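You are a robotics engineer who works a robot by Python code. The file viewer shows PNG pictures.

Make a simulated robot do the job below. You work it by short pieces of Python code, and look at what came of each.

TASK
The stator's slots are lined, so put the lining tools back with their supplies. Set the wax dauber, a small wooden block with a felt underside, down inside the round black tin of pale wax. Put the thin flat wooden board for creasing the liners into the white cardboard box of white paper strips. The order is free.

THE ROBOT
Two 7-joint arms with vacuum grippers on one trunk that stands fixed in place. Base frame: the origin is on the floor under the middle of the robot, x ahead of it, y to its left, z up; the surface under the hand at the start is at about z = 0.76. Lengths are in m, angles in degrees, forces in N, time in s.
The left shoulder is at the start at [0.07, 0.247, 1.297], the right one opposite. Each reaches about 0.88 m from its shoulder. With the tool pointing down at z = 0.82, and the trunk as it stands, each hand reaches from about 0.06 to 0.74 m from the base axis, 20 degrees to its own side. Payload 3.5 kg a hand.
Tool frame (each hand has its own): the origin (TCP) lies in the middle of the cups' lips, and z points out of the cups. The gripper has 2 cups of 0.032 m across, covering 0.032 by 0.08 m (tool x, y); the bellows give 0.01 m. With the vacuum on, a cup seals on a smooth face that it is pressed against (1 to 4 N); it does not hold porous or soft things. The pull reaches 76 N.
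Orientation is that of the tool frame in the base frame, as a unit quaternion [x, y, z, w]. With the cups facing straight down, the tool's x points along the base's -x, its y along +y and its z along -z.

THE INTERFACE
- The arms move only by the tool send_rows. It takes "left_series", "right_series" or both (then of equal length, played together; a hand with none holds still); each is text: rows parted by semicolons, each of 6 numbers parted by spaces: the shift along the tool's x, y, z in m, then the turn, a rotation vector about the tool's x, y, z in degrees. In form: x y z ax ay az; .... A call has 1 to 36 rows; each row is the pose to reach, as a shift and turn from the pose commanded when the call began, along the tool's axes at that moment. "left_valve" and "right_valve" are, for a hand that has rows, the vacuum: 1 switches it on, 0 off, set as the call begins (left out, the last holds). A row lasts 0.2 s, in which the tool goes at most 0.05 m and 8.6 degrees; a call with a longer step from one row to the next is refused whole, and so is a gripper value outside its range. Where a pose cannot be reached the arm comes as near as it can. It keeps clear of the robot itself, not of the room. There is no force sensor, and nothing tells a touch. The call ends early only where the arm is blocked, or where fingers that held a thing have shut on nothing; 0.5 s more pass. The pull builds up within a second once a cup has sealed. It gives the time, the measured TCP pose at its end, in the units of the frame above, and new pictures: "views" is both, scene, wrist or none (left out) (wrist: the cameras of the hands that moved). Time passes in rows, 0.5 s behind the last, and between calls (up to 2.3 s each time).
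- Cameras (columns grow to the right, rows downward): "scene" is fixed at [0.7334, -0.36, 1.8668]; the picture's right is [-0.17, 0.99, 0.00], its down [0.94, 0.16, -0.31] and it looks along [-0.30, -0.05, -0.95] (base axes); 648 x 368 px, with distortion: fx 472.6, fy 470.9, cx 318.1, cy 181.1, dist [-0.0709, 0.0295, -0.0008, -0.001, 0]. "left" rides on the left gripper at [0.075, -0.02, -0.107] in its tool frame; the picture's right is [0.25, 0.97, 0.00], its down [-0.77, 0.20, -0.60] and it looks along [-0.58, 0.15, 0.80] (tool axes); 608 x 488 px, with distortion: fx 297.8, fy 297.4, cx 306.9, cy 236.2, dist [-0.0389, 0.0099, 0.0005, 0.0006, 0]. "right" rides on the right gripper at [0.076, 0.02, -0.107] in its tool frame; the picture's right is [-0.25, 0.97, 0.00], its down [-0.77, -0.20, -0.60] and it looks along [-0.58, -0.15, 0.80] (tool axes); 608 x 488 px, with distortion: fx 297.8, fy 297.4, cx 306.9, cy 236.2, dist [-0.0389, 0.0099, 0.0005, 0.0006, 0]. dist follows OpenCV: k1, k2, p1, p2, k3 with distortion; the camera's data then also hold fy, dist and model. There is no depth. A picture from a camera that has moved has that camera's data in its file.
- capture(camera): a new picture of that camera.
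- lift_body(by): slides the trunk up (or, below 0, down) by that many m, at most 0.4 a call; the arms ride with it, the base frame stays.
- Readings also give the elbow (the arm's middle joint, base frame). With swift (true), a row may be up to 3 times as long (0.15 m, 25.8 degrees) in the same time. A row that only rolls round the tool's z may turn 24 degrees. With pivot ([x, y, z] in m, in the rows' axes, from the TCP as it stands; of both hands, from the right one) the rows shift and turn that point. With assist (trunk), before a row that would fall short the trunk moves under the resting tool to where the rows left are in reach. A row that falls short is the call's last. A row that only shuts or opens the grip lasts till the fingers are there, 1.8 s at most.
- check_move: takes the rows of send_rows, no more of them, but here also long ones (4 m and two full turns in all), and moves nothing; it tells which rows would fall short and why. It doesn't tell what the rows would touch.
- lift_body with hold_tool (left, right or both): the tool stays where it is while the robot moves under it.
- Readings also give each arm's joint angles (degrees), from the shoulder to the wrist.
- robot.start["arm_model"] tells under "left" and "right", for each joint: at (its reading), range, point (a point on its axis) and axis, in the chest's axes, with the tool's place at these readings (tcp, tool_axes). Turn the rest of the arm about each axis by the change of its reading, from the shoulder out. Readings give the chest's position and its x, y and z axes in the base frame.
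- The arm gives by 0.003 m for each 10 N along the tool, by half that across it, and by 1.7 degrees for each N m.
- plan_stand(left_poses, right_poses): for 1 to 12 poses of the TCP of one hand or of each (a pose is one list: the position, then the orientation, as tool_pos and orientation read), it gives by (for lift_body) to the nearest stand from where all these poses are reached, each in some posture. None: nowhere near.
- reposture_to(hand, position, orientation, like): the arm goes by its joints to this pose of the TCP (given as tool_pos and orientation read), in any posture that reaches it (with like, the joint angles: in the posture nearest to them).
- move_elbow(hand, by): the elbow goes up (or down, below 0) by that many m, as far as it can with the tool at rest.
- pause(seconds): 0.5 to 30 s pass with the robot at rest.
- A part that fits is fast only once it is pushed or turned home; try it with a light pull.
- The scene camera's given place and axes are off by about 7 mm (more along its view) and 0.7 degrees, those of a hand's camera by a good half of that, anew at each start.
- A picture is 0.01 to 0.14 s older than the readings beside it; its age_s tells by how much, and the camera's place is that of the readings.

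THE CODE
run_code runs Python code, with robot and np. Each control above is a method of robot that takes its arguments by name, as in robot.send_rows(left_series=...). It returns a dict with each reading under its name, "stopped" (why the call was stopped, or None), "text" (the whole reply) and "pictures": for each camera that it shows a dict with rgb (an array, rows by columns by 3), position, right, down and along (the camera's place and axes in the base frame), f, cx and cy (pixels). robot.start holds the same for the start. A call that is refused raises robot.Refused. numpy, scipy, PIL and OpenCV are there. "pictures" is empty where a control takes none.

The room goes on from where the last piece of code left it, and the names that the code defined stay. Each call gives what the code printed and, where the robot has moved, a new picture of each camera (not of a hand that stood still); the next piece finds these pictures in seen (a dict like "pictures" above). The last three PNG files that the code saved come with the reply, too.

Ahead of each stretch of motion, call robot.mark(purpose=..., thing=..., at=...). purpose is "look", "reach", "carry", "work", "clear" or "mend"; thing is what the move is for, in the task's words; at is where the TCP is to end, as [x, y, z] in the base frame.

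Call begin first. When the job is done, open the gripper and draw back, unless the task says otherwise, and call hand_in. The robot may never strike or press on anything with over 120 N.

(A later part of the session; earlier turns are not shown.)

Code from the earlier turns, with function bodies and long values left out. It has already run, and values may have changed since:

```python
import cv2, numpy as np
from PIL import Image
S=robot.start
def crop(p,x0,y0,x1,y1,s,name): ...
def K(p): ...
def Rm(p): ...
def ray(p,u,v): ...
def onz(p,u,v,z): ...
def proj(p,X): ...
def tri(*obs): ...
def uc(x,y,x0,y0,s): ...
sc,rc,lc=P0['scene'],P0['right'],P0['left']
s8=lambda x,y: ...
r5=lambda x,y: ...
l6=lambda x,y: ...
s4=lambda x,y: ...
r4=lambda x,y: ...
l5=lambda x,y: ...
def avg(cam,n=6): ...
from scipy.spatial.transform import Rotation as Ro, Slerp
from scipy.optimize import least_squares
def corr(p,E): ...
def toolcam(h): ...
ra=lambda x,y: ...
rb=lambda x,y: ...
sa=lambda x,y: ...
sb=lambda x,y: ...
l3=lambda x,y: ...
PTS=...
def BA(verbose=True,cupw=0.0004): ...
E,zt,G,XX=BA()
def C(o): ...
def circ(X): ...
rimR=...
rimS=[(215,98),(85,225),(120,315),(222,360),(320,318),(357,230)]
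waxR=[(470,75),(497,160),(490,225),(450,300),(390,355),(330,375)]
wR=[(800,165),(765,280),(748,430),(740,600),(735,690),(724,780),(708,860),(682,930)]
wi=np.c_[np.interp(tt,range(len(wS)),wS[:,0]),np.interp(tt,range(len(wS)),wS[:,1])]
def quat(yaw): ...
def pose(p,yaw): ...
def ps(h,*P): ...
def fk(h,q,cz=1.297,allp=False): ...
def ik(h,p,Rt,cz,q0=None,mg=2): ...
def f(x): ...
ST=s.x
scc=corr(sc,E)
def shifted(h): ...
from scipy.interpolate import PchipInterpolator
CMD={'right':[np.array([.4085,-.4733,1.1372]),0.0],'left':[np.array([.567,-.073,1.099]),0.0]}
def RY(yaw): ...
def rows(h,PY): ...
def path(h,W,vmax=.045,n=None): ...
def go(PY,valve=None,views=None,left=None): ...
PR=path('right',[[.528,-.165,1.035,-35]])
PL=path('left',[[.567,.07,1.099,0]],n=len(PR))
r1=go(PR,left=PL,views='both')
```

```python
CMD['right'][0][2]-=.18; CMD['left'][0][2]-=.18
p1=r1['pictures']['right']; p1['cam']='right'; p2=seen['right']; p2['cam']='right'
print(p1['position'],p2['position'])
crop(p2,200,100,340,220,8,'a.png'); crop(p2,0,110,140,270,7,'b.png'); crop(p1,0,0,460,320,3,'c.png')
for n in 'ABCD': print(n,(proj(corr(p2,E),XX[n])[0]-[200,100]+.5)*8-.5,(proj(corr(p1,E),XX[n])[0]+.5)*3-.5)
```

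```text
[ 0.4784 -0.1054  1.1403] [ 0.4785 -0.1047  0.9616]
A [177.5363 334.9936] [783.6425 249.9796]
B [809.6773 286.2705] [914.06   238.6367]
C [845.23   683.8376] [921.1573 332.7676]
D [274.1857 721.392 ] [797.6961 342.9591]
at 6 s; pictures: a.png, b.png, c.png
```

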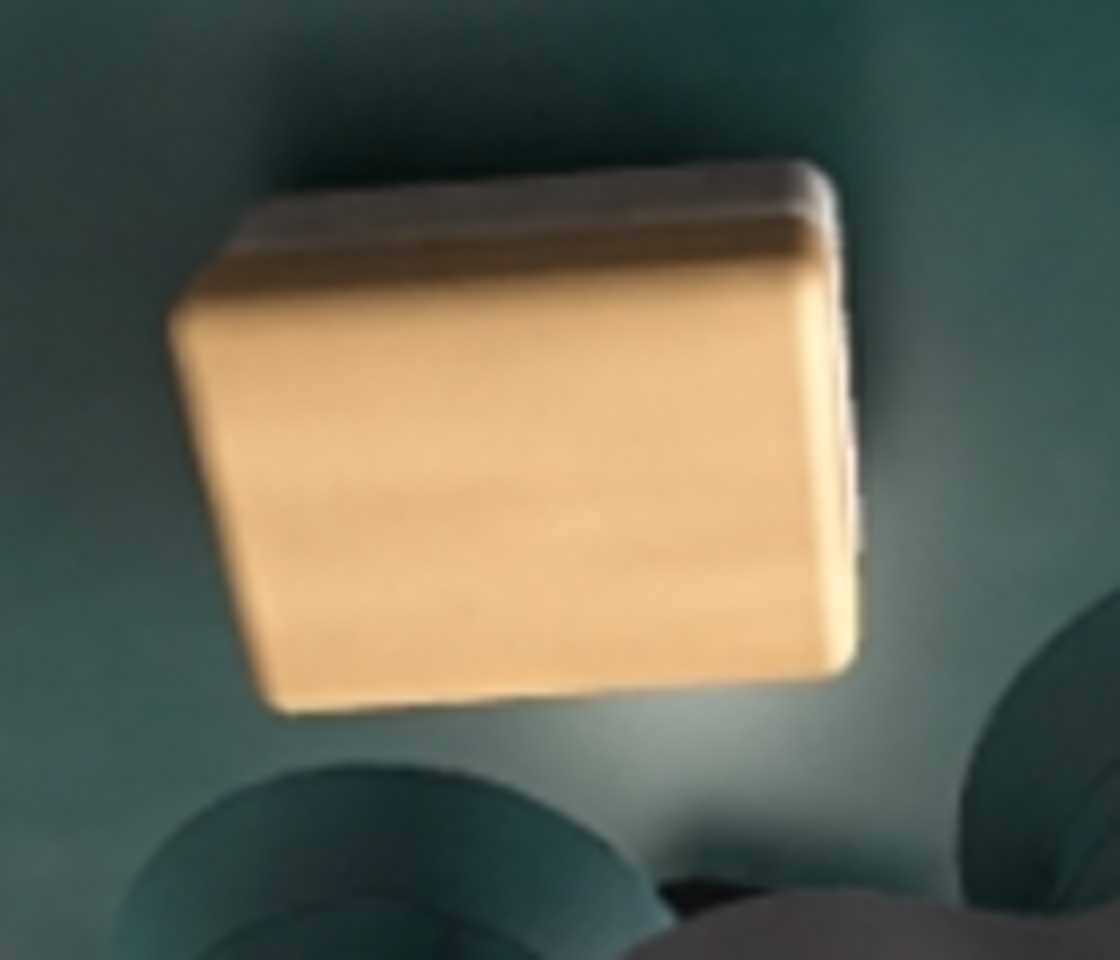

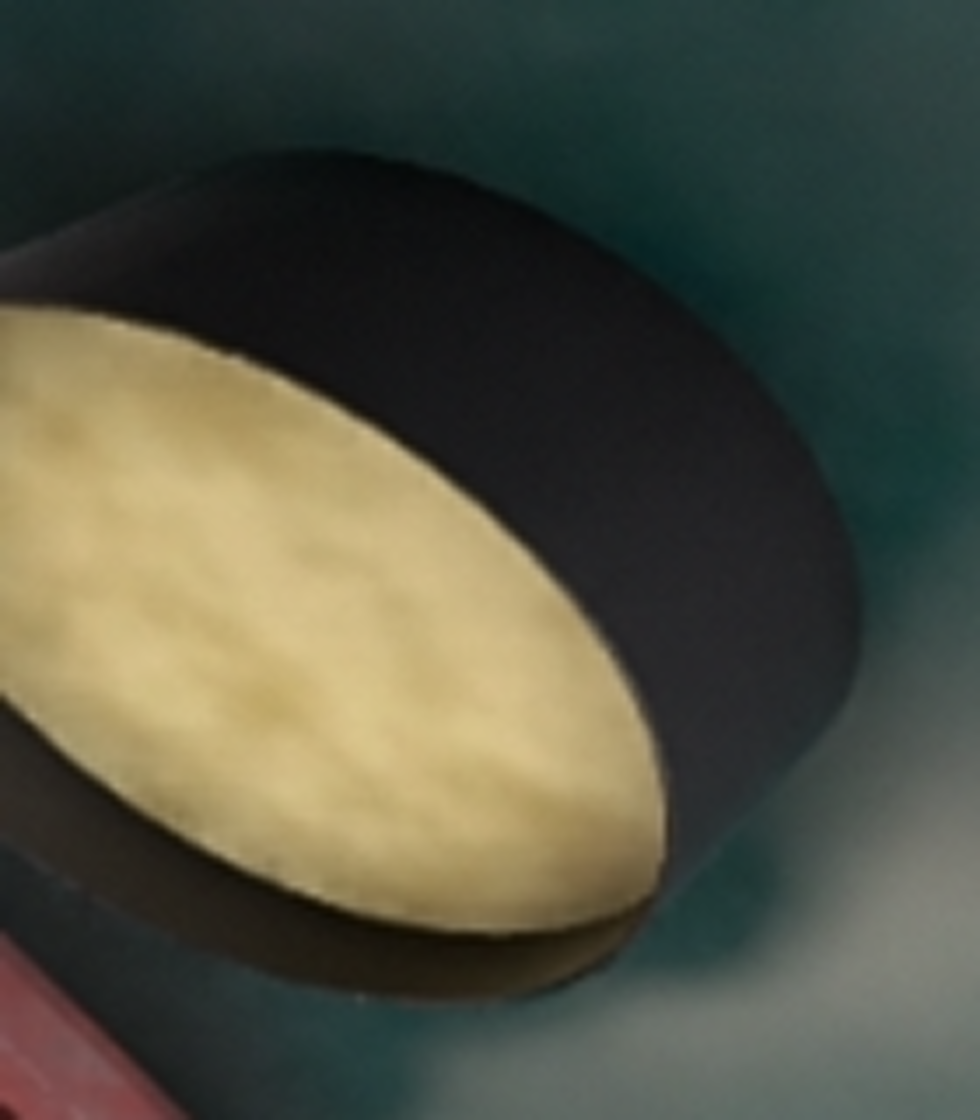

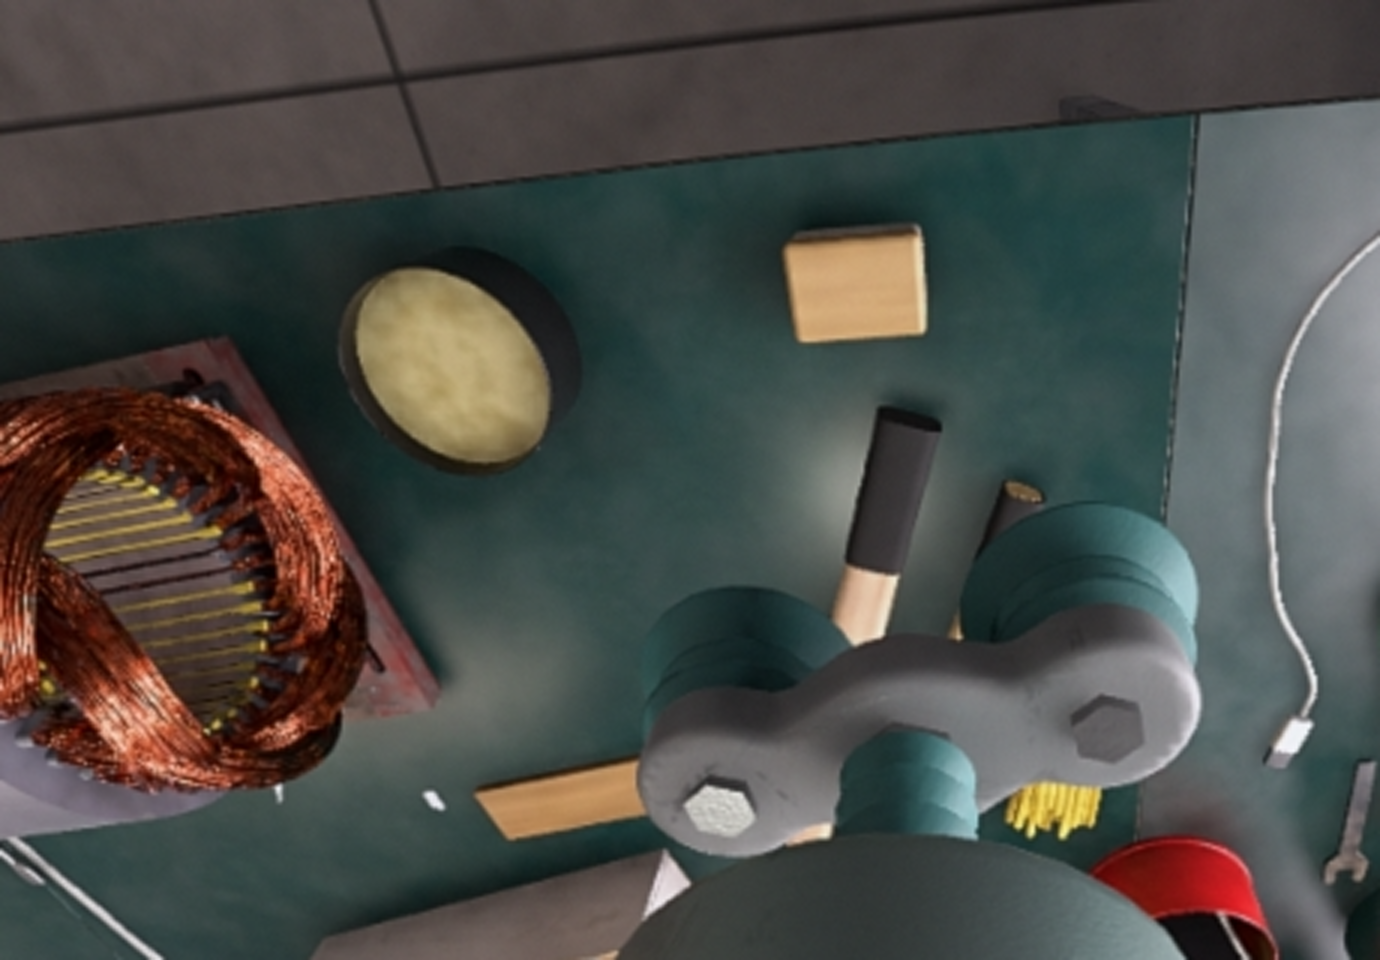

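```python
q2=lambda x,y:(p2,*uc(x,y,200,100,8)); t2=lambda x,y:(p2,*uc(x,y,0,110,7)); q1=lambda x,y:(p1,*uc(x,y,0,0,3))
p2['sig']=1.2; p1['sig']=.7
for n,a,b in [('A',(175,318),(785,246)),('B',(818,272),(918,234)),('C',(848,670),(924,332)),('D',(275,712),(799,341))]:
    PTS[n][0].extend([q2(*a),q1(*b)])
PTS['mat'][0].extend([q1(1197,114),(p2,469.5,59.5)]); PTS['b1'][0].extend([q1(476,792),(p2,102,360)]); PTS['b2'][0].extend([q1(507,840),(p2,120.5,375.5)])
PTS['speck'][0].extend([q1(434,800),(p2,85,360)]); PTS['usb'][0].append(q1(1274,767)); PTS['wr'][0].append(q1(1367,761))
E,zt,G,XX=BA()
DC=np.mean([XX[n] for n in 'ABCD'],0); print('dauber',DC)
for z in (.787,.789,.791): print(z,np.mean([onz(*C(q2(*a)),z) for a in [(175,318),(818,272),(848,670),(275,712)]],0))
pc=corr(p2,E); tc=corr(toolcam('right'),E); Rt=Rm(pc)@Rm(tc).T; print('tcp by cam',pc['position']-Rt@tc['position'],'cup',pc['position']+Rt@([0,-.024,0]-tc['position']),Rt)
def fitc(obs,x0,fix=None):
    def f(x):
        r=[np.linalg.norm(onz(*C(o),x[2])[:2]-x[:2])-x[3] for o in obs]
        if fix is not None: r+=list(10*(x[[0,1,3]]-fix))
        return r
    s=least_squares(f,x0); return s.x,np.abs(s.fun).max()
rim=[r5(*q) for q in rimR]+[s8(*q) for q in rimS]+[t2(*q) for q in [(10,302),(230,352),(450,478),(610,650),(667,820),(610,960),(460,1005),(260,970),(60,880)]]+[q1(*q) for q in [(420,266),(500,305),(551,400),(480,475),(390,437),(339,345)]]
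T=fitc(rim,[.41,-.307,.795,.04]);print('rim',T)
wax=[r5(*q) for q in waxR]+[t2(*q) for q in [(10,702),(150,815),(330,903),(500,932),(610,915)]]+[q1(*q) for q in [(356,335),(385,410),(480,462)]]
print('wax',fitc(wax,T[0],T[0][[0,1,3]]-[0,0,.0005]))
```

```text
cost 50.11340722575589 {'scene': array([-0.0005, -0.0045,  0.0045, -0.0006,  0.0014,  0.0039]), 'left': array([ 0.0024, -0.0034,  0.001 ,  0.0013,  0.0124,  0.0045]), 'right': array([ 0.0017,  0.0064,  0.0047, -0.0066, -0.0026,  0.001 ])} table 0.7588148444670902 {'b': np.float64(0.7655544772505343), 'd': np.float64(0.7877047236568195), 'x': np.float64(0.8355554232282029)}
A [ 0.4853 -0.1894  0.7878] [0.29, 0.38, 0.66, 0.37]
B [ 0.5191 -0.1561  0.7878] [0.25, 0.02, 0.63, 0.22, 0.84]
C [ 0.5421 -0.1795  0.7878] [0.08, 0.31, 0.27, 0.34, 0.51]
D [ 0.5085 -0.2128  0.7874] [0.37, 0.49, 0.49, 0.52, 0.03]
mat [ 0.5728 -0.0639  0.7587] [1.11, 0.89, 0.85, 0.34, 1.13]
mat2 [ 0.4596 -0.9569  0.7589] [0.1, 0.11]
b1 [ 0.512  -0.544   0.7656] [0.39, 0.15, 0.61, 0.52]
b2 [ 0.5432 -0.5674  0.7657] [0.28, 0.29, 0.28, 0.64]
b4 [ 0.5864 -0.4388  0.7654] [0.52, 0.3]
box1 [ 0.4887 -0.7509  0.8356] [0.39, 0.27]
box2 [ 0.6178 -0.8251  0.8355] [0.34, 0.29]
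speck [ 0.4962 -0.574   0.7596] [0.15, 0.1, 0.62, 0.42]
pl1 [ 0.4704 -0.4913  0.7705] [0.34, 0.21]
pl2 [ 0.385  -0.5936  0.772 ] [0.11, 0.07]
st1 [ 0.4247 -0.6378  0.76  ] [0.41, 0.21]
st2 [ 0.4075 -0.587   0.7597] [0.13, 0.07]
rod [ 0.4106 -0.8663  0.7609] [0.18, 0.09]
k1 [ 0.5834 -0.2833  0.7703] [1.7, 1.37, 0.85]
k2 [ 0.6061 -0.2715  0.7728] [0.19, 0.63, 0.36]
k3 [ 0.6421 -0.2701  0.7677] [1.63, 1.28, 0.83]
k4 [ 0.658  -0.2617  0.7724] [0.14, 0.41, 0.24]
tip1 [ 0.678  -0.4605  0.7694] [0.88, 0.35]
tip2 [ 0.7265 -0.4414  0.7698] [0.39, 0.21]
y1 [ 0.7297 -0.2282  0.7613] [0.17, 0.75, 0.43]
y2 [ 0.6822 -0.2529  0.7614] [0.18, 0.21, 0.18]
ph1 [ 0.9556 -0.3958  0.8517] [0.1, 0.08]
ph2 [ 0.9684 -0.3334  0.8518] [0.67, 0.47]
usb [ 0.8459 -0.234   0.7625] [0.61, 0.05, 0.75]
wr [ 0.8869 -0.1978  0.7607] [0.17, 0.2, 0.53]
sd [ 1.0339 -0.1295  0.7666] [0.18, 0.16]
dauber [ 0.5138 -0.1845  0.7877]
0.787 [ 0.5138 -0.1849  0.787 ]
0.789 [ 0.5134 -0.184   0.789 ]
0.791 [ 0.5131 -0.1832  0.791 ]
tcp by cam [ 0.5288 -0.1649  0.8545] cup [ 0.515  -0.1846  0.8546] [[-0.8198  0.5727 -0.0052]
 [ 0.5726  0.8197 -0.0029]
 [ 0.0025 -0.0053 -1.    ]]
rim (array([ 0.4116, -0.3086,  0.7964,  0.0395]), np.float64(0.0019668204616225538))
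wax (array([ 0.4116, -0.3086,  0.7851,  0.0389]), np.float64(0.000834318620565648))
at 6 s; pictures: none, as the robot has not moved
```

```python
g=[.5267,-.1648,.7845,-35]
robot.mark(purpose='reach',thing='wax dauber',at=g[:3])
r3=go(path('right',[g],n=6),valve=1)
```

```text
t: 7.3
left_tool_pos: [0.5659, 0.0689, 0.9183]
left_orientation: [0.001, 1.0, 0.0, 0.0]
left_joint angles: [129.3, -3.4, 31.8, 89.8, 29.1, -39.5, 4.3]
left_elbow: [0.3646, 0.2085, 1.3245]
right_tool_pos: [0.5266, -0.1636, 0.7894]
right_orientation: [0.299, 0.954, -0.012, -0.003]
right_joint angles: [113.1, 13.0, 37.2, 98.7, 42.0, -16.6, 26.7]
right_elbow: [0.4057, -0.3074, 1.23]
right joints allow a turn about the tool's z of: [160.0, -220.0]
trunk travel left (down, up): [-0.613, 0.227]
chest position: [-0.0017, 0.001, 1.1164]
chest axes: [[1.0, 0.0001, 0.0004], [-0.0001, 1.0, -0.0004], [-0.0004, 0.0004, 1.0]]
stopped None cmd [array([ 0.5267, -0.1648,  0.7845]), np.float64(-35.0)]
at 7 s; pictures: scene, right
```

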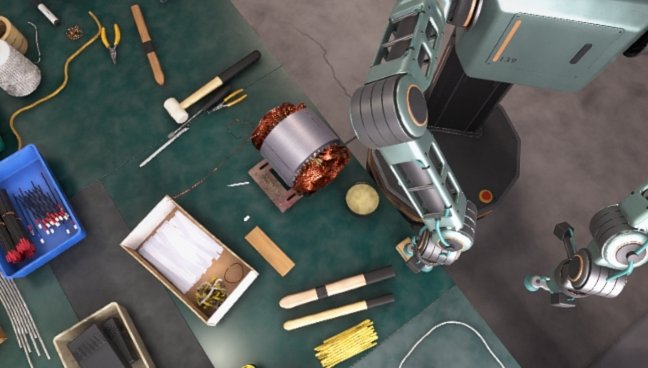

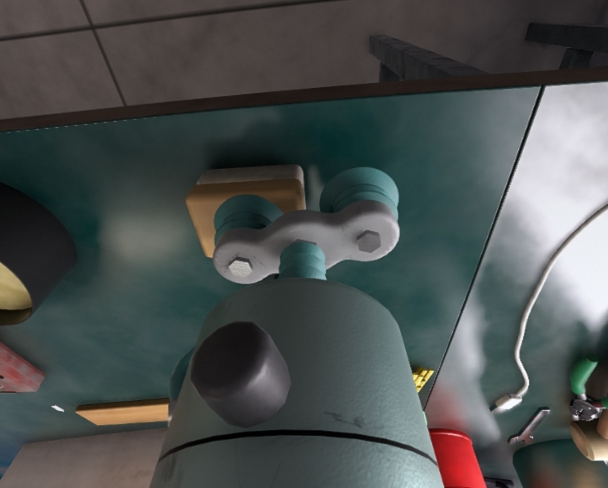

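```python
p3=seen['right']; p3['cam']='right'; print(p3['position'])
robot.mark(purpose='carry',thing='wax dauber',at=[.425,-.289,.815])
r4=go(path('right',[[.5267,-.1648,.81,-35],[.505,-.191,.858,-35]],n=6))
crop(p3,160,140,340,290,6,'a.png')
```

```text
[ 0.4771 -0.1001  0.8953]
t: 9.1
left_tool_pos: [0.5664, 0.0685, 0.9181]
left_orientation: [0.001, 1.0, 0.0, -0.001]
left_joint angles: [129.4, -3.4, 31.8, 89.8, 29.1, -39.5, 4.3]
left_elbow: [0.3646, 0.2085, 1.3245]
right_tool_pos: [0.5054, -0.1913, 0.858]
right_orientation: [0.3, 0.954, -0.003, 0.0]
right_joint angles: [124.0, 19.4, 37.4, 108.8, 43.9, -19.0, 27.0]
right_elbow: [0.3659, -0.3477, 1.2888]
right joints allow a turn about the tool's z of: [150.0, -210.0]
trunk travel left (down, up): [-0.613, 0.227]
chest position: [-0.0011, 0.0005, 1.1162]
chest axes: [[1.0, 0.0, -0.0002], [0.0, 1.0, 0.0001], [0.0002, -0.0001, 1.0]]
stopped None cmd [array([ 0.505, -0.191,  0.858]), np.float64(-35.0)]
at 9 s; pictures: scene, right, a.png
```

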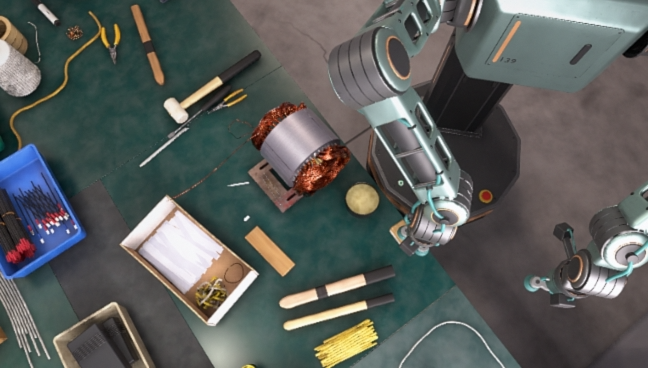

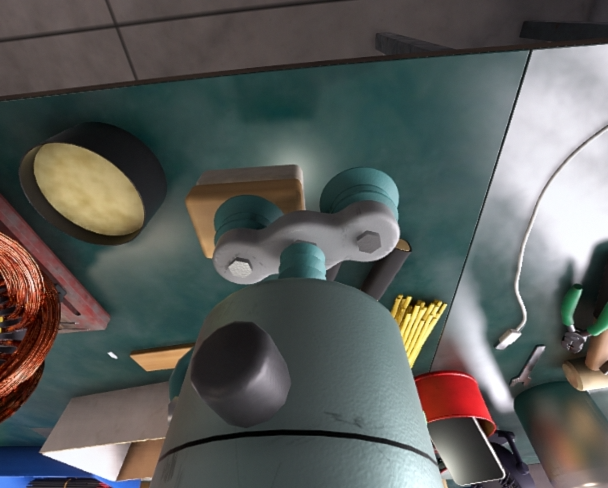

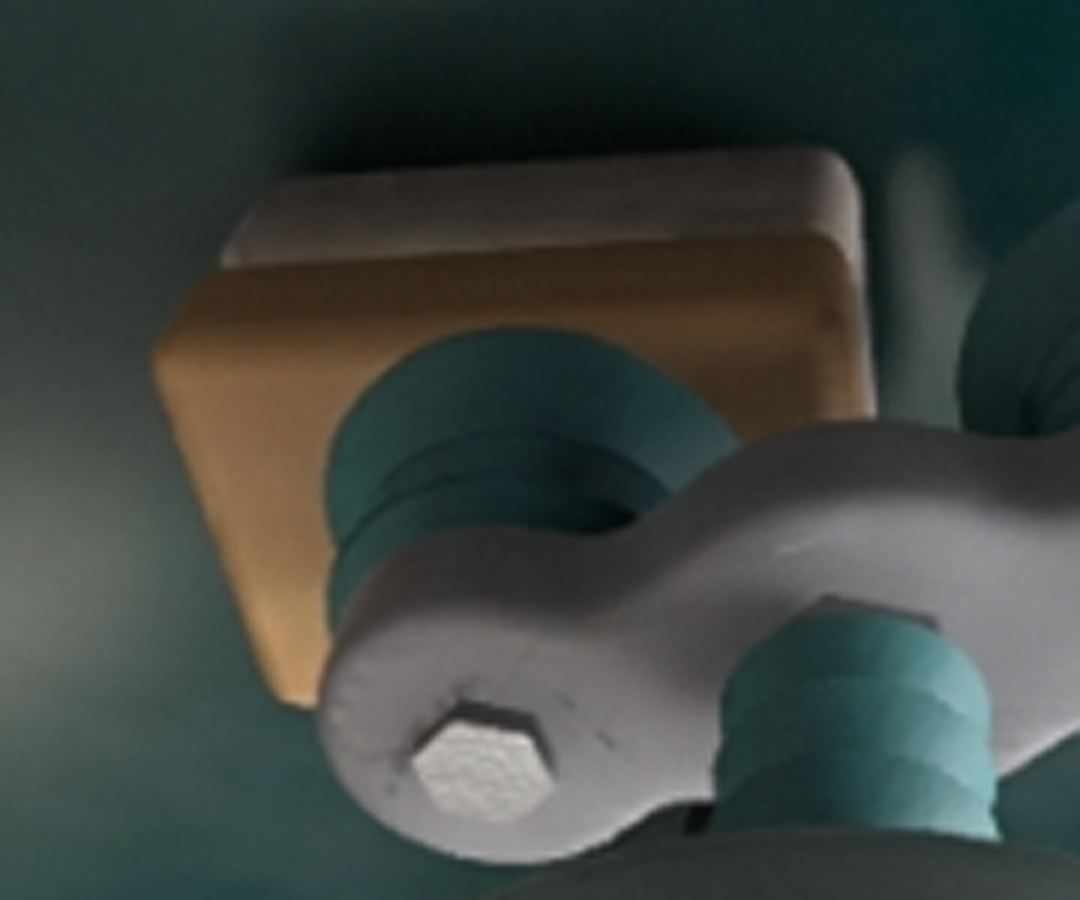

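```python
p4=seen['right']; p4['cam']='right'
def overlay(p,curves,x0,y0,x1,y1,s,name):
    im=cv2.resize(p['rgb'][y0:y1,x0:x1],None,fx=s,fy=s,interpolation=cv2.INTER_CUBIC).copy()
    for X,col in zip(curves,[(255,0,0),(0,255,255),(255,0,255),(0,255,0)]*3):
        for u in (proj(corr(p,E),np.array(X,float))-[x0,y0]+.5)*s-.5: cv2.circle(im,(int(round(u[0])),int(round(u[1]))),2,col,-1)
    Image.fromarray(im).save(name)
th=np.linspace(0,2*np.pi,48); ring=lambda c,r,z:np.c_[c[0]+r*np.cos(th),c[1]+r*np.sin(th),z+0*th]
overlay(p4,[ring(T[0],.0395,.7964),ring(T[0],.039,.7851),ring(T[0],.04,.759)],0,100,190,270,6,'a.png')
tc=corr(toolcam('right'),E)
for z in (0,.002):
    Q=[onz(tc,*uc(*q,160,140,6),z) for q in [(155,358),(850,305),(283,705)]]; print(Q,(Q[1]+Q[2])/2)
```

```text
[array([ 0.02  , -0.0453,  0.    ]), array([0.0116, 0.0025, 0.    ]), array([-0.0117, -0.0511,  0.    ])] [-0.0001 -0.0243  0.    ]
[array([ 0.0191, -0.0465,  0.002 ]), array([0.0105, 0.0022, 0.002 ]), array([-0.0132, -0.0524,  0.002 ])] [-0.0013 -0.0251  0.002 ]
at 9 s; pictures: a.png
```

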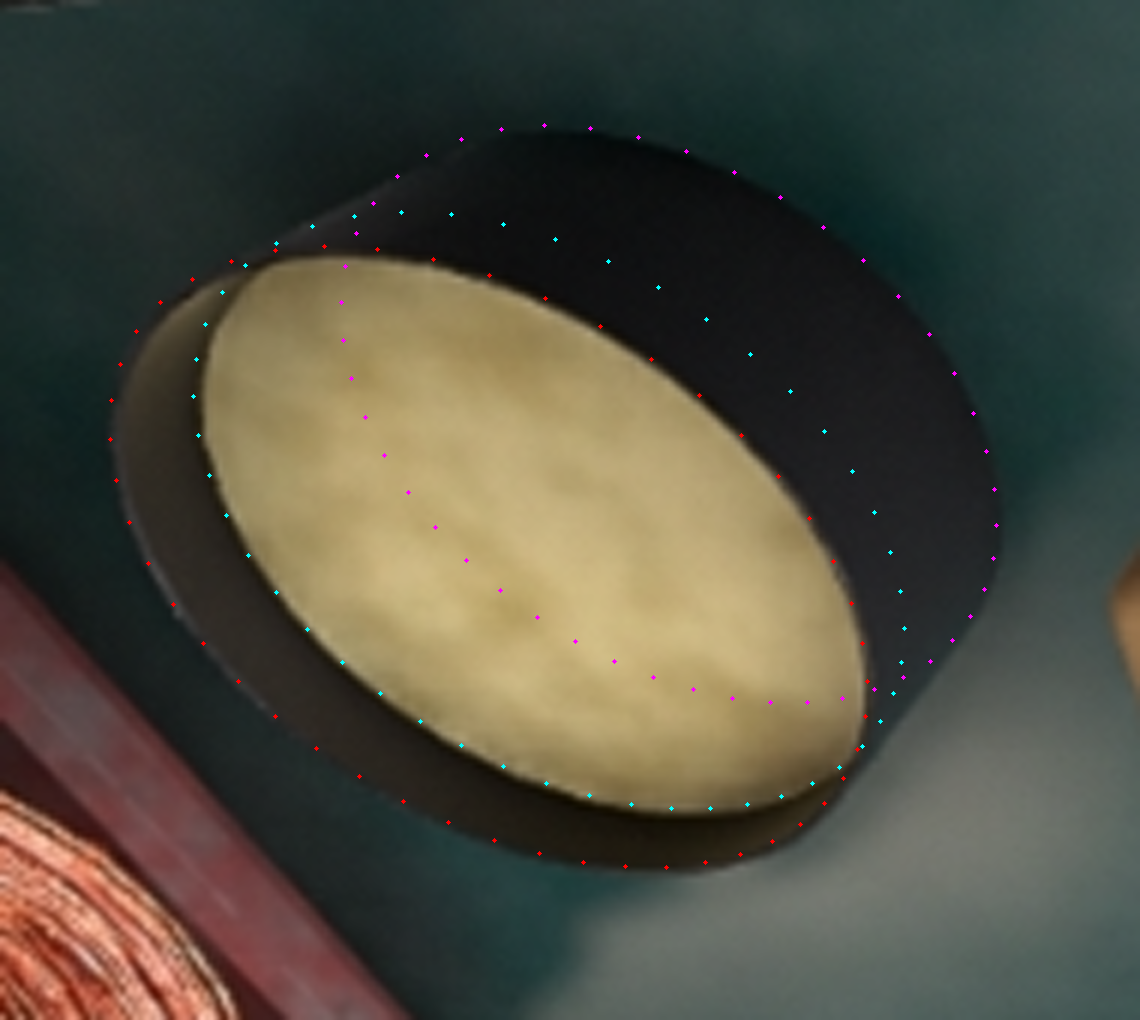

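```python
tx,ty=.4255,-.2882
robot.mark(purpose='carry',thing='wax dauber',at=[tx,ty,.815])
PY=path('right',[[.445,-.2645,.86,-35],[tx,ty,.842,-35],[tx,ty,.815,-35]],n=10); print(PY)
r5=go(PY)
```

```text
[[  0.5     -0.1971   0.8584 -35.    ]
 [  0.4913  -0.2078   0.859  -35.    ]
 [  0.4801  -0.2216   0.8596 -35.    ]
 [  0.4675  -0.237    0.8599 -35.    ]
 [  0.4545  -0.2529   0.86   -35.    ]
 [  0.4416  -0.2686   0.8594 -35.    ]
 [  0.4282  -0.2849   0.8492 -35.    ]
 [  0.4255  -0.2882   0.8366 -35.    ]
 [  0.4255  -0.2882   0.8235 -35.    ]
 [  0.4255  -0.2882   0.815  -35.    ]]
t: 11.7
left_tool_pos: [0.566, 0.0687, 0.9181]
left_orientation: [0.001, 1.0, 0.0, 0.0]
left_joint angles: [129.2, -3.4, 31.7, 89.8, 29.1, -39.4, 4.3]
left_elbow: [0.3646, 0.2085, 1.3245]
right_tool_pos: [0.4264, -0.2867, 0.8159]
right_orientation: [0.301, 0.954, -0.002, -0.001]
right_joint angles: [125.8, 34.2, 26.7, 123.8, 41.6, -4.9, 19.8]
right_elbow: [0.3339, -0.4372, 1.27]
right joints allow a turn about the tool's z of: [150.0, -200.0]
trunk travel left (down, up): [-0.613, 0.227]
chest position: [0.0001, -0.0004, 1.1175]
chest axes: [[1.0, -0.0001, 0.0003], [0.0001, 1.0, -0.0002], [-0.0003, 0.0002, 1.0]]
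stopped None cmd [array([ 0.4255, -0.2882,  0.815 ]), np.float64(-35.0)]
at 12 s; pictures: scene, right
```

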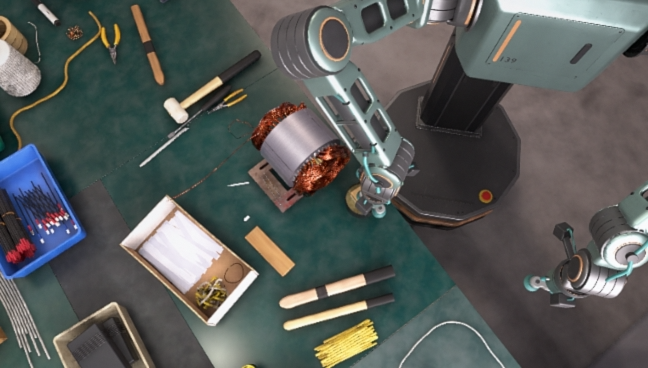

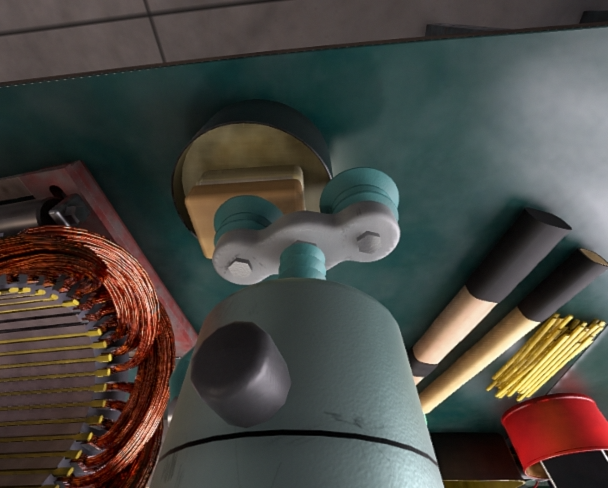

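```python
p5=seen['right']; p5['cam']='right'; print(p5['position'],p4['position'],p3['position'])
overlay(p5,[ring(T[0],.0395,.7964),ring(T[0],.039,.7851),ring(T[0],.04,.759)],150,80,350,280,5,'a.png')
def tcpcam(p):
    pc=corr(p,E); Rt=Rm(pc)@Rm(tc).T; return pc['position']-Rt@tc['position'],pc['position']+Rt@([0,-.024,0]-tc['position'])
for p in(p2,p3,p4,p5): print(tcpcam(p))
b3=onz(*C(s4(731,745)),G['b']); BC=np.mean([XX['b1'],XX['b2'],XX['b4'],b3],0); u=(XX['b4']-XX['b1']+b3-XX['b2'])/2
print(BC,np.linalg.norm(u),np.degrees(np.arctan2(u[0],u[1])),np.linalg.norm(XX['b1']-XX['b2']),np.linalg.norm(b3-XX['b4']))
a=np.array([np.cos(ST[3]),np.sin(ST[3]),0])
def dstat(X):
    d=X-ST[:3]; s=d@a; r=np.linalg.norm(d-s*a); return np.hypot(max(0,s-.05,-.15-s),max(0,r-.077))
def clear(PY,q0):
    q=np.array(q0)
    for w in PY:
        R=RY(w[3]); q,e=ik('right',np.array(w[:3]),R.as_matrix(),1.117,q); J=fk('right',q,1.117,True)[2]
        sp=[(w[:3]+R.apply(o),r) for o,r in [((0,.024,-.005),.018),((0,-.024,-.005),.018),((0,0,-.06),.025),((0,0,-.12),.04),((.085,.02,-.118),.028),((.05,.01,-.12),.015),((-.035,0,-.075),.025),((0,0,-.19),.058)]]
        sp+=[(J[4]+t*(J[3]-J[4]),.058) for t in (0,.3,.6,1)]
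        D=[dstat(c)-r for c,r in sp]; W=[min(np.linalg.norm(c-x) for x in WIRE)-r for c,r in sp]
        print(np.round(w,3),e,'stator %.3f (%d) wire %.3f (%d)'%(min(D),np.argmin(D),min(W),np.argmin(W)),q)
WIRE=np.array([min((tri(C(ra(*q)),C(sa(*w))) for w in wi),key=lambda t:t[1][0])[0] for q in wR]); print(WIRE)
gb=BC[:2]+.012*u[:2]/np.linalg.norm(u)
PY=path('right',[[tx+.003,ty+.001,.845,-35],[.50,-.30,.865,-35],[.565,-.39,.855,-35.3],[*gb,.83,-35.4]]); clear(PY,r5['right_joint angles'])
print(robot.check_move(right_series=rows('right',PY))['text'])
```

```text
[ 0.3753 -0.2278  0.9227] [ 0.4565 -0.1303  0.9648] [ 0.4771 -0.1001  0.8953]
(array([ 0.5288, -0.1649,  0.8545]), array([ 0.515 , -0.1846,  0.8546]))
(array([ 0.5264, -0.1626,  0.789 ]), array([ 0.5126, -0.1822,  0.7897]))
(array([ 0.5067, -0.1913,  0.8581]), array([ 0.4929, -0.2109,  0.8583]))
(array([ 0.4254, -0.2883,  0.8157]), array([ 0.4115, -0.3079,  0.8158]))
[ 0.5649 -0.5033  0.7656] 0.1287109127088609 35.45376966163959 0.038967537417028235 0.03987207201359962
[[ 0.335  -0.5617  0.904 ]
 [ 0.3556 -0.5767  0.9119]
 [ 0.3859 -0.5956  0.9175]
 [ 0.4196 -0.6057  0.9457]
 [ 0.4375 -0.6119  0.9593]
 [ 0.4605 -0.6278  0.96  ]
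 [ 0.486  -0.6498  0.9536]
 [ 0.5061 -0.6696  0.9552]]
[  0.426  -0.287   0.829 -35.   ] 0.0 stator 0.054 (1) wire 0.252 (3) [128.1  34.8  26.8 124.7  42.3  -6.1  20. ]
[  0.429  -0.287   0.846 -35.   ] 0.0 stator 0.056 (1) wire 0.254 (1) [130.6  34.9  27.2 125.   43.3  -8.5  20.2]
[  0.448  -0.289   0.856 -35.   ] 0.0 stator 0.066 (1) wire 0.257 (1) [131.3  34.1  27.6 121.5  43.7 -12.   18.5]
[  0.485  -0.296   0.864 -35.   ] 0.0 stator 0.084 (1) wire 0.266 (1) [130.2  32.3  27.7 113.7  43.6 -17.   14.8]
[  0.515  -0.308   0.865 -35.02 ] 0.0 stator 0.093 (1) wire 0.269 (7) [128.6  31.1  26.9 106.9  43.2 -20.6  11. ]
[  0.542  -0.337   0.862 -35.133] 0.0 stator 0.087 (1) wire 0.250 (7) [126.9  31.1  24.7  99.5  42.4 -24.1   5.6]
[  0.561  -0.373   0.857 -35.261] 0.0 stator 0.080 (1) wire 0.225 (7) [125.3  31.8  22.   92.8  41.4 -27.3   0.2]
[  0.567  -0.405   0.852 -35.323] 0.0 stator 0.076 (1) wire 0.200 (7) [124.4  33.1  19.6  88.8  40.5 -29.1  -3.9]
[  0.57   -0.435   0.846 -35.362] 0.0 stator 0.068 (4) wire 0.176 (7) [123.3  34.5  17.5  85.3  39.5 -30.6  -7.4]
[  0.571  -0.461   0.839 -35.387] 0.0 stator 0.055 (4) wire 0.154 (7) [122.1  35.6  15.7  82.   38.4 -32.  -10.4]
[  0.572  -0.481   0.833 -35.398] 0.0 stator 0.048 (4) wire 0.136 (7) [120.9  36.5  14.4  79.2  37.5 -33.2 -12.5]
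[  0.572  -0.493   0.83  -35.4  ] 0.0 stator 0.046 (4) wire 0.127 (7) [120.2  37.   13.7  77.6  36.9 -33.9 -13.8]
every row is in reach
at 12 s; pictures: scene, a.png
```

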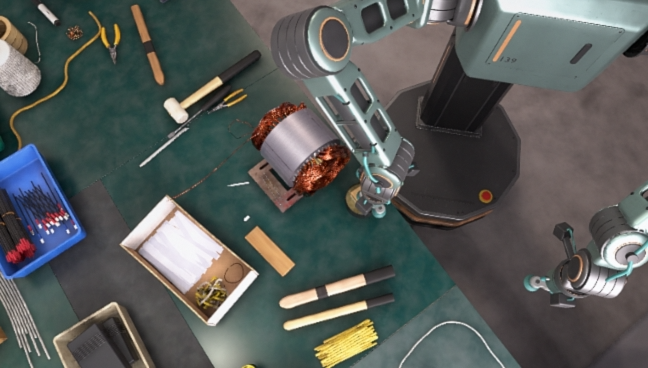

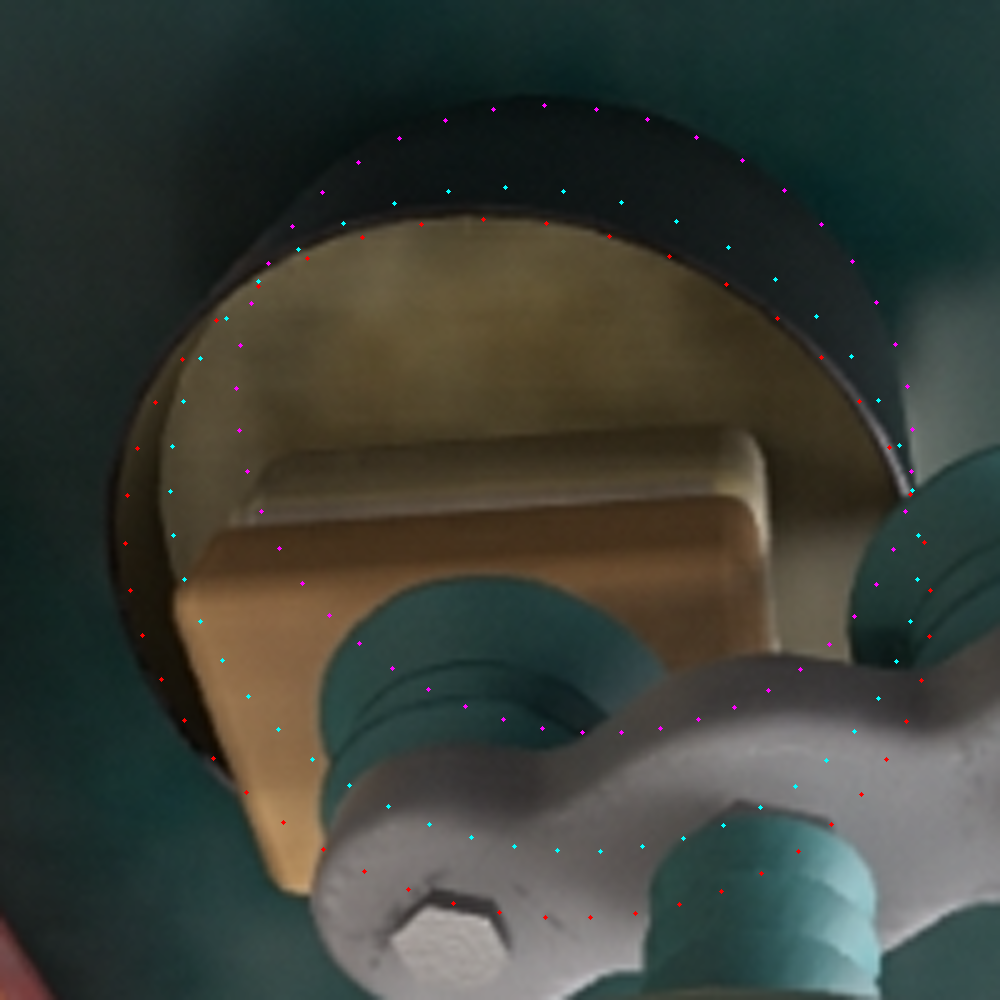

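```python
robot.mark(purpose='clear',thing='wax dauber',at=[.45,-.289,.862])
r6=go(np.array([[tx,ty,.8145,-35]]),valve=0)
r7=go(path('right',[[tx,ty,.836,-35],[.45,-.289,.862,-35]],n=4))
```

```text
t: 12.5
left_tool_pos: [0.5663, 0.0686, 0.9183]
left_orientation: [0.001, 1.0, 0.0, 0.0]
left_joint angles: [129.4, -3.4, 31.8, 89.8, 29.1, -39.6, 4.3]
left_elbow: [0.3612, 0.2108, 1.3236]
right_tool_pos: [0.4265, -0.2876, 0.8145]
right_orientation: [0.3, 0.954, 0.0, -0.001]
right_joint angles: [125.2, 35.5, 28.2, 123.9, 43.1, -4.5, 19.4]
right_elbow: [0.3283, -0.4437, 1.2664]
right joints allow a turn about the tool's z of: [150.0, -200.0]
trunk travel left (down, up): [-0.613, 0.227]
chest position: [0.0012, 0.0009, 1.1167]
chest axes: [[1.0, 0.0, 0.0], [0.0, 1.0, -0.0002], [0.0, 0.0002, 1.0]]
stopped None cmd [array([ 0.4255, -0.2882,  0.8145]), np.float64(-35.0)]
t: 13.8
left_tool_pos: [0.5663, 0.0684, 0.9181]
left_orientation: [0.001, 1.0, 0.0, 0.0]
left_joint angles: [129.4, -3.4, 31.8, 89.8, 29.1, -39.6, 4.3]
left_elbow: [0.3626, 0.2085, 1.3227]
right_tool_pos: [0.4502, -0.2882, 0.8626]
right_orientation: [0.3, 0.954, 0.001, -0.001]
right_joint angles: [131.6, 34.7, 29.1, 121.2, 45.3, -13.0, 18.4]
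right_elbow: [0.3107, -0.4384, 1.2976]
right joints allow a turn about the tool's z of: [150.0, -200.0]
trunk travel left (down, up): [-0.613, 0.227]
chest position: [0.0013, 0.0006, 1.1167]
chest axes: [[1.0, 0.0, -0.0001], [0.0, 1.0, 0.0001], [0.0001, -0.0001, 1.0]]
stopped None cmd [array([ 0.45 , -0.289,  0.862]), np.float64(-35.0)]
at 14 s; pictures: scene, right
```

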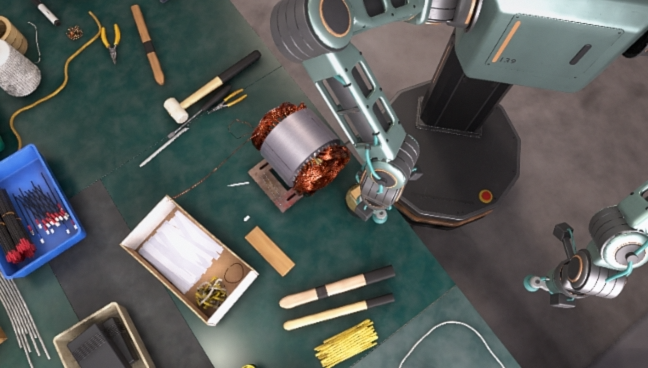

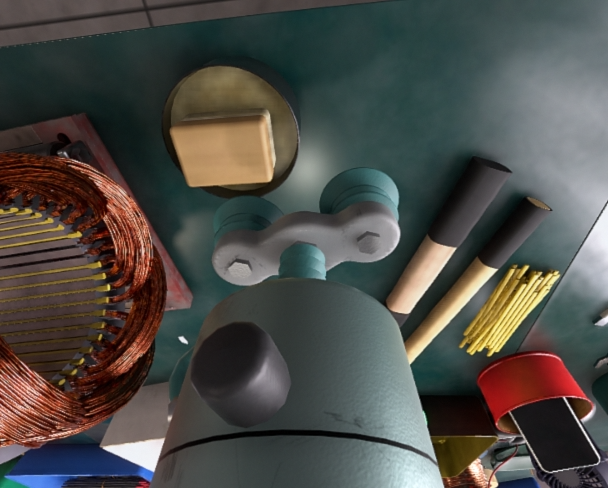

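```python
p7=seen['right']; p7['cam']='right'
gb=BC[:2]+.017*u[:2]/np.linalg.norm(u)
robot.mark(purpose='reach',thing='creasing board',at=[float(gb[0]),float(gb[1]),.765])
PY=path('right',[[.515,-.315,.865,-35],[.565,-.39,.855,-35.3],[*gb,.83,-35.4]])
r8=go(PY)
```

```text
t: 16.2
left_tool_pos: [0.5664, 0.0685, 0.9181]
left_orientation: [0.001, 1.0, 0.0, 0.0]
left_joint angles: [129.4, -3.4, 31.8, 89.8, 29.1, -39.6, 4.3]
left_elbow: [0.3626, 0.2085, 1.3227]
right_tool_pos: [0.5766, -0.4894, 0.8303]
right_orientation: [0.305, 0.952, 0.0, 0.002]
right_joint angles: [120.0, 36.6, 14.4, 77.2, 37.3, -33.9, -13.5]
right_elbow: [0.3395, -0.4514, 1.2346]
right joints allow a turn about the tool's z of: [210.0, -230.0]
trunk travel left (down, up): [-0.613, 0.227]
chest position: [0.0014, 0.0007, 1.1167]
chest axes: [[1.0, 0.0, -0.0001], [0.0, 1.0, 0.0], [0.0001, 0.0, 1.0]]
stopped None cmd [array([ 0.5748, -0.4894,  0.83  ]), np.float64(-35.4)]
at 16 s; pictures: scene, right
```

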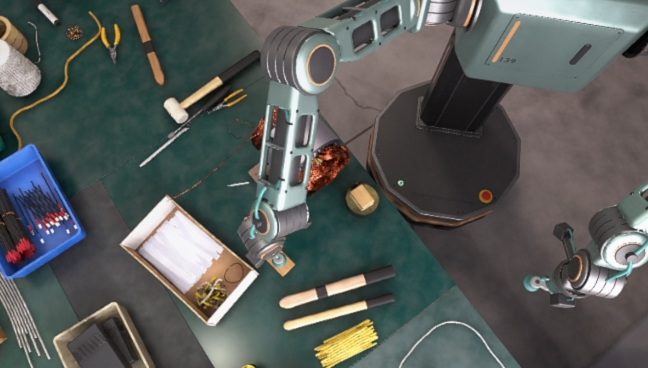

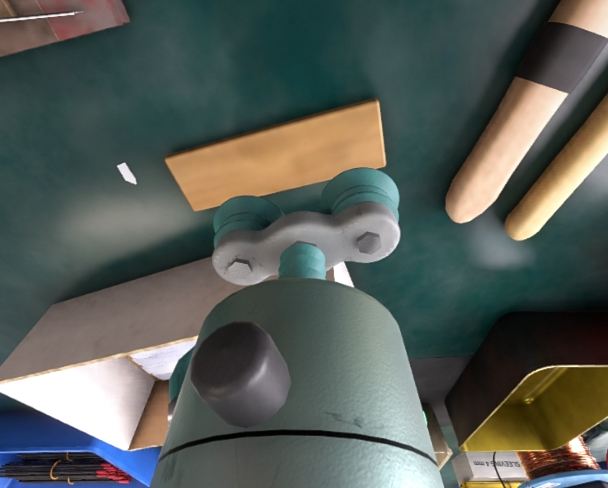

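```python
p8=seen['right']; p8['cam']='right'; s8p=seen['scene']; s8p['cam']='scene'
print(tcpcam(p8))
zr=G['x']; BX=[XX['box1'],XX['box2'],onz(*C(s4(463,943)),zr),onz(*C(s4(636,738)),zr)]; print(BX)
line=lambda A,B,n=20:np.linspace(A,B,n)
poly=lambda L:np.vstack([line(L[i],L[(i+1)%len(L)]) for i in range(len(L))])
R=RY(-35.4); cups=[ring(np.r_[gb,0]+R.apply([0,s_*.024,0]),.016,G['b']) for s_ in(-1,1)]
overlay(p8,[poly([XX['b1'],XX['b2'],b3,XX['b4']]),poly(BX),np.vstack(cups),line(np.r_[BX[0][:2],.759],np.r_[BX[3][:2],.759])],0,80,420,460,3,'a.png')
crop(p8,150,85,400,225,5,'b.png')
t=tcpcam(p8)[0]; blk=[t+R.apply([-.0465,y,-z]) for y,z in[(-.015,.058),(.015,.058),(.015,.092),(-.015,.092)]]
overlay(s8p,[poly(blk),poly(BX)],190,200,310,320,9,'c.png')
ub=(BX[3]-BX[0]); ub/=np.linalg.norm(ub); vb=np.array([ub[1],-ub[0],0]); print(ub,[( (b-BX[0])@ub,(b-BX[0])@vb) for b in blk[:2]+BX])
```

```text
(array([ 0.5756, -0.4898,  0.8294]), array([ 0.5616, -0.5094,  0.8294]))
[array([ 0.4887, -0.7509,  0.8356]), array([ 0.6178, -0.8251,  0.8355]), array([ 0.7507, -0.576 ,  0.8356]), array([ 0.63  , -0.5077,  0.8356])]
[ 0.5023  0.8647 -0.0001] [(np.float64(0.25019312169950436), np.float64(-0.01106041197234724)), (np.float64(0.28006747425756373), np.float64(-0.008317595132895298)), (np.float64(0.0), np.float64(0.0)), (np.float64(0.000712995585518358), np.float64(0.1488750263250357)), (np.float64(0.2828369110595107), np.float64(0.1386716772964065)), (np.float64(0.28129233686651306), np.float64(7.698365498657127e-18))]
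at 16 s; pictures: a.png, b.png, c.png
```

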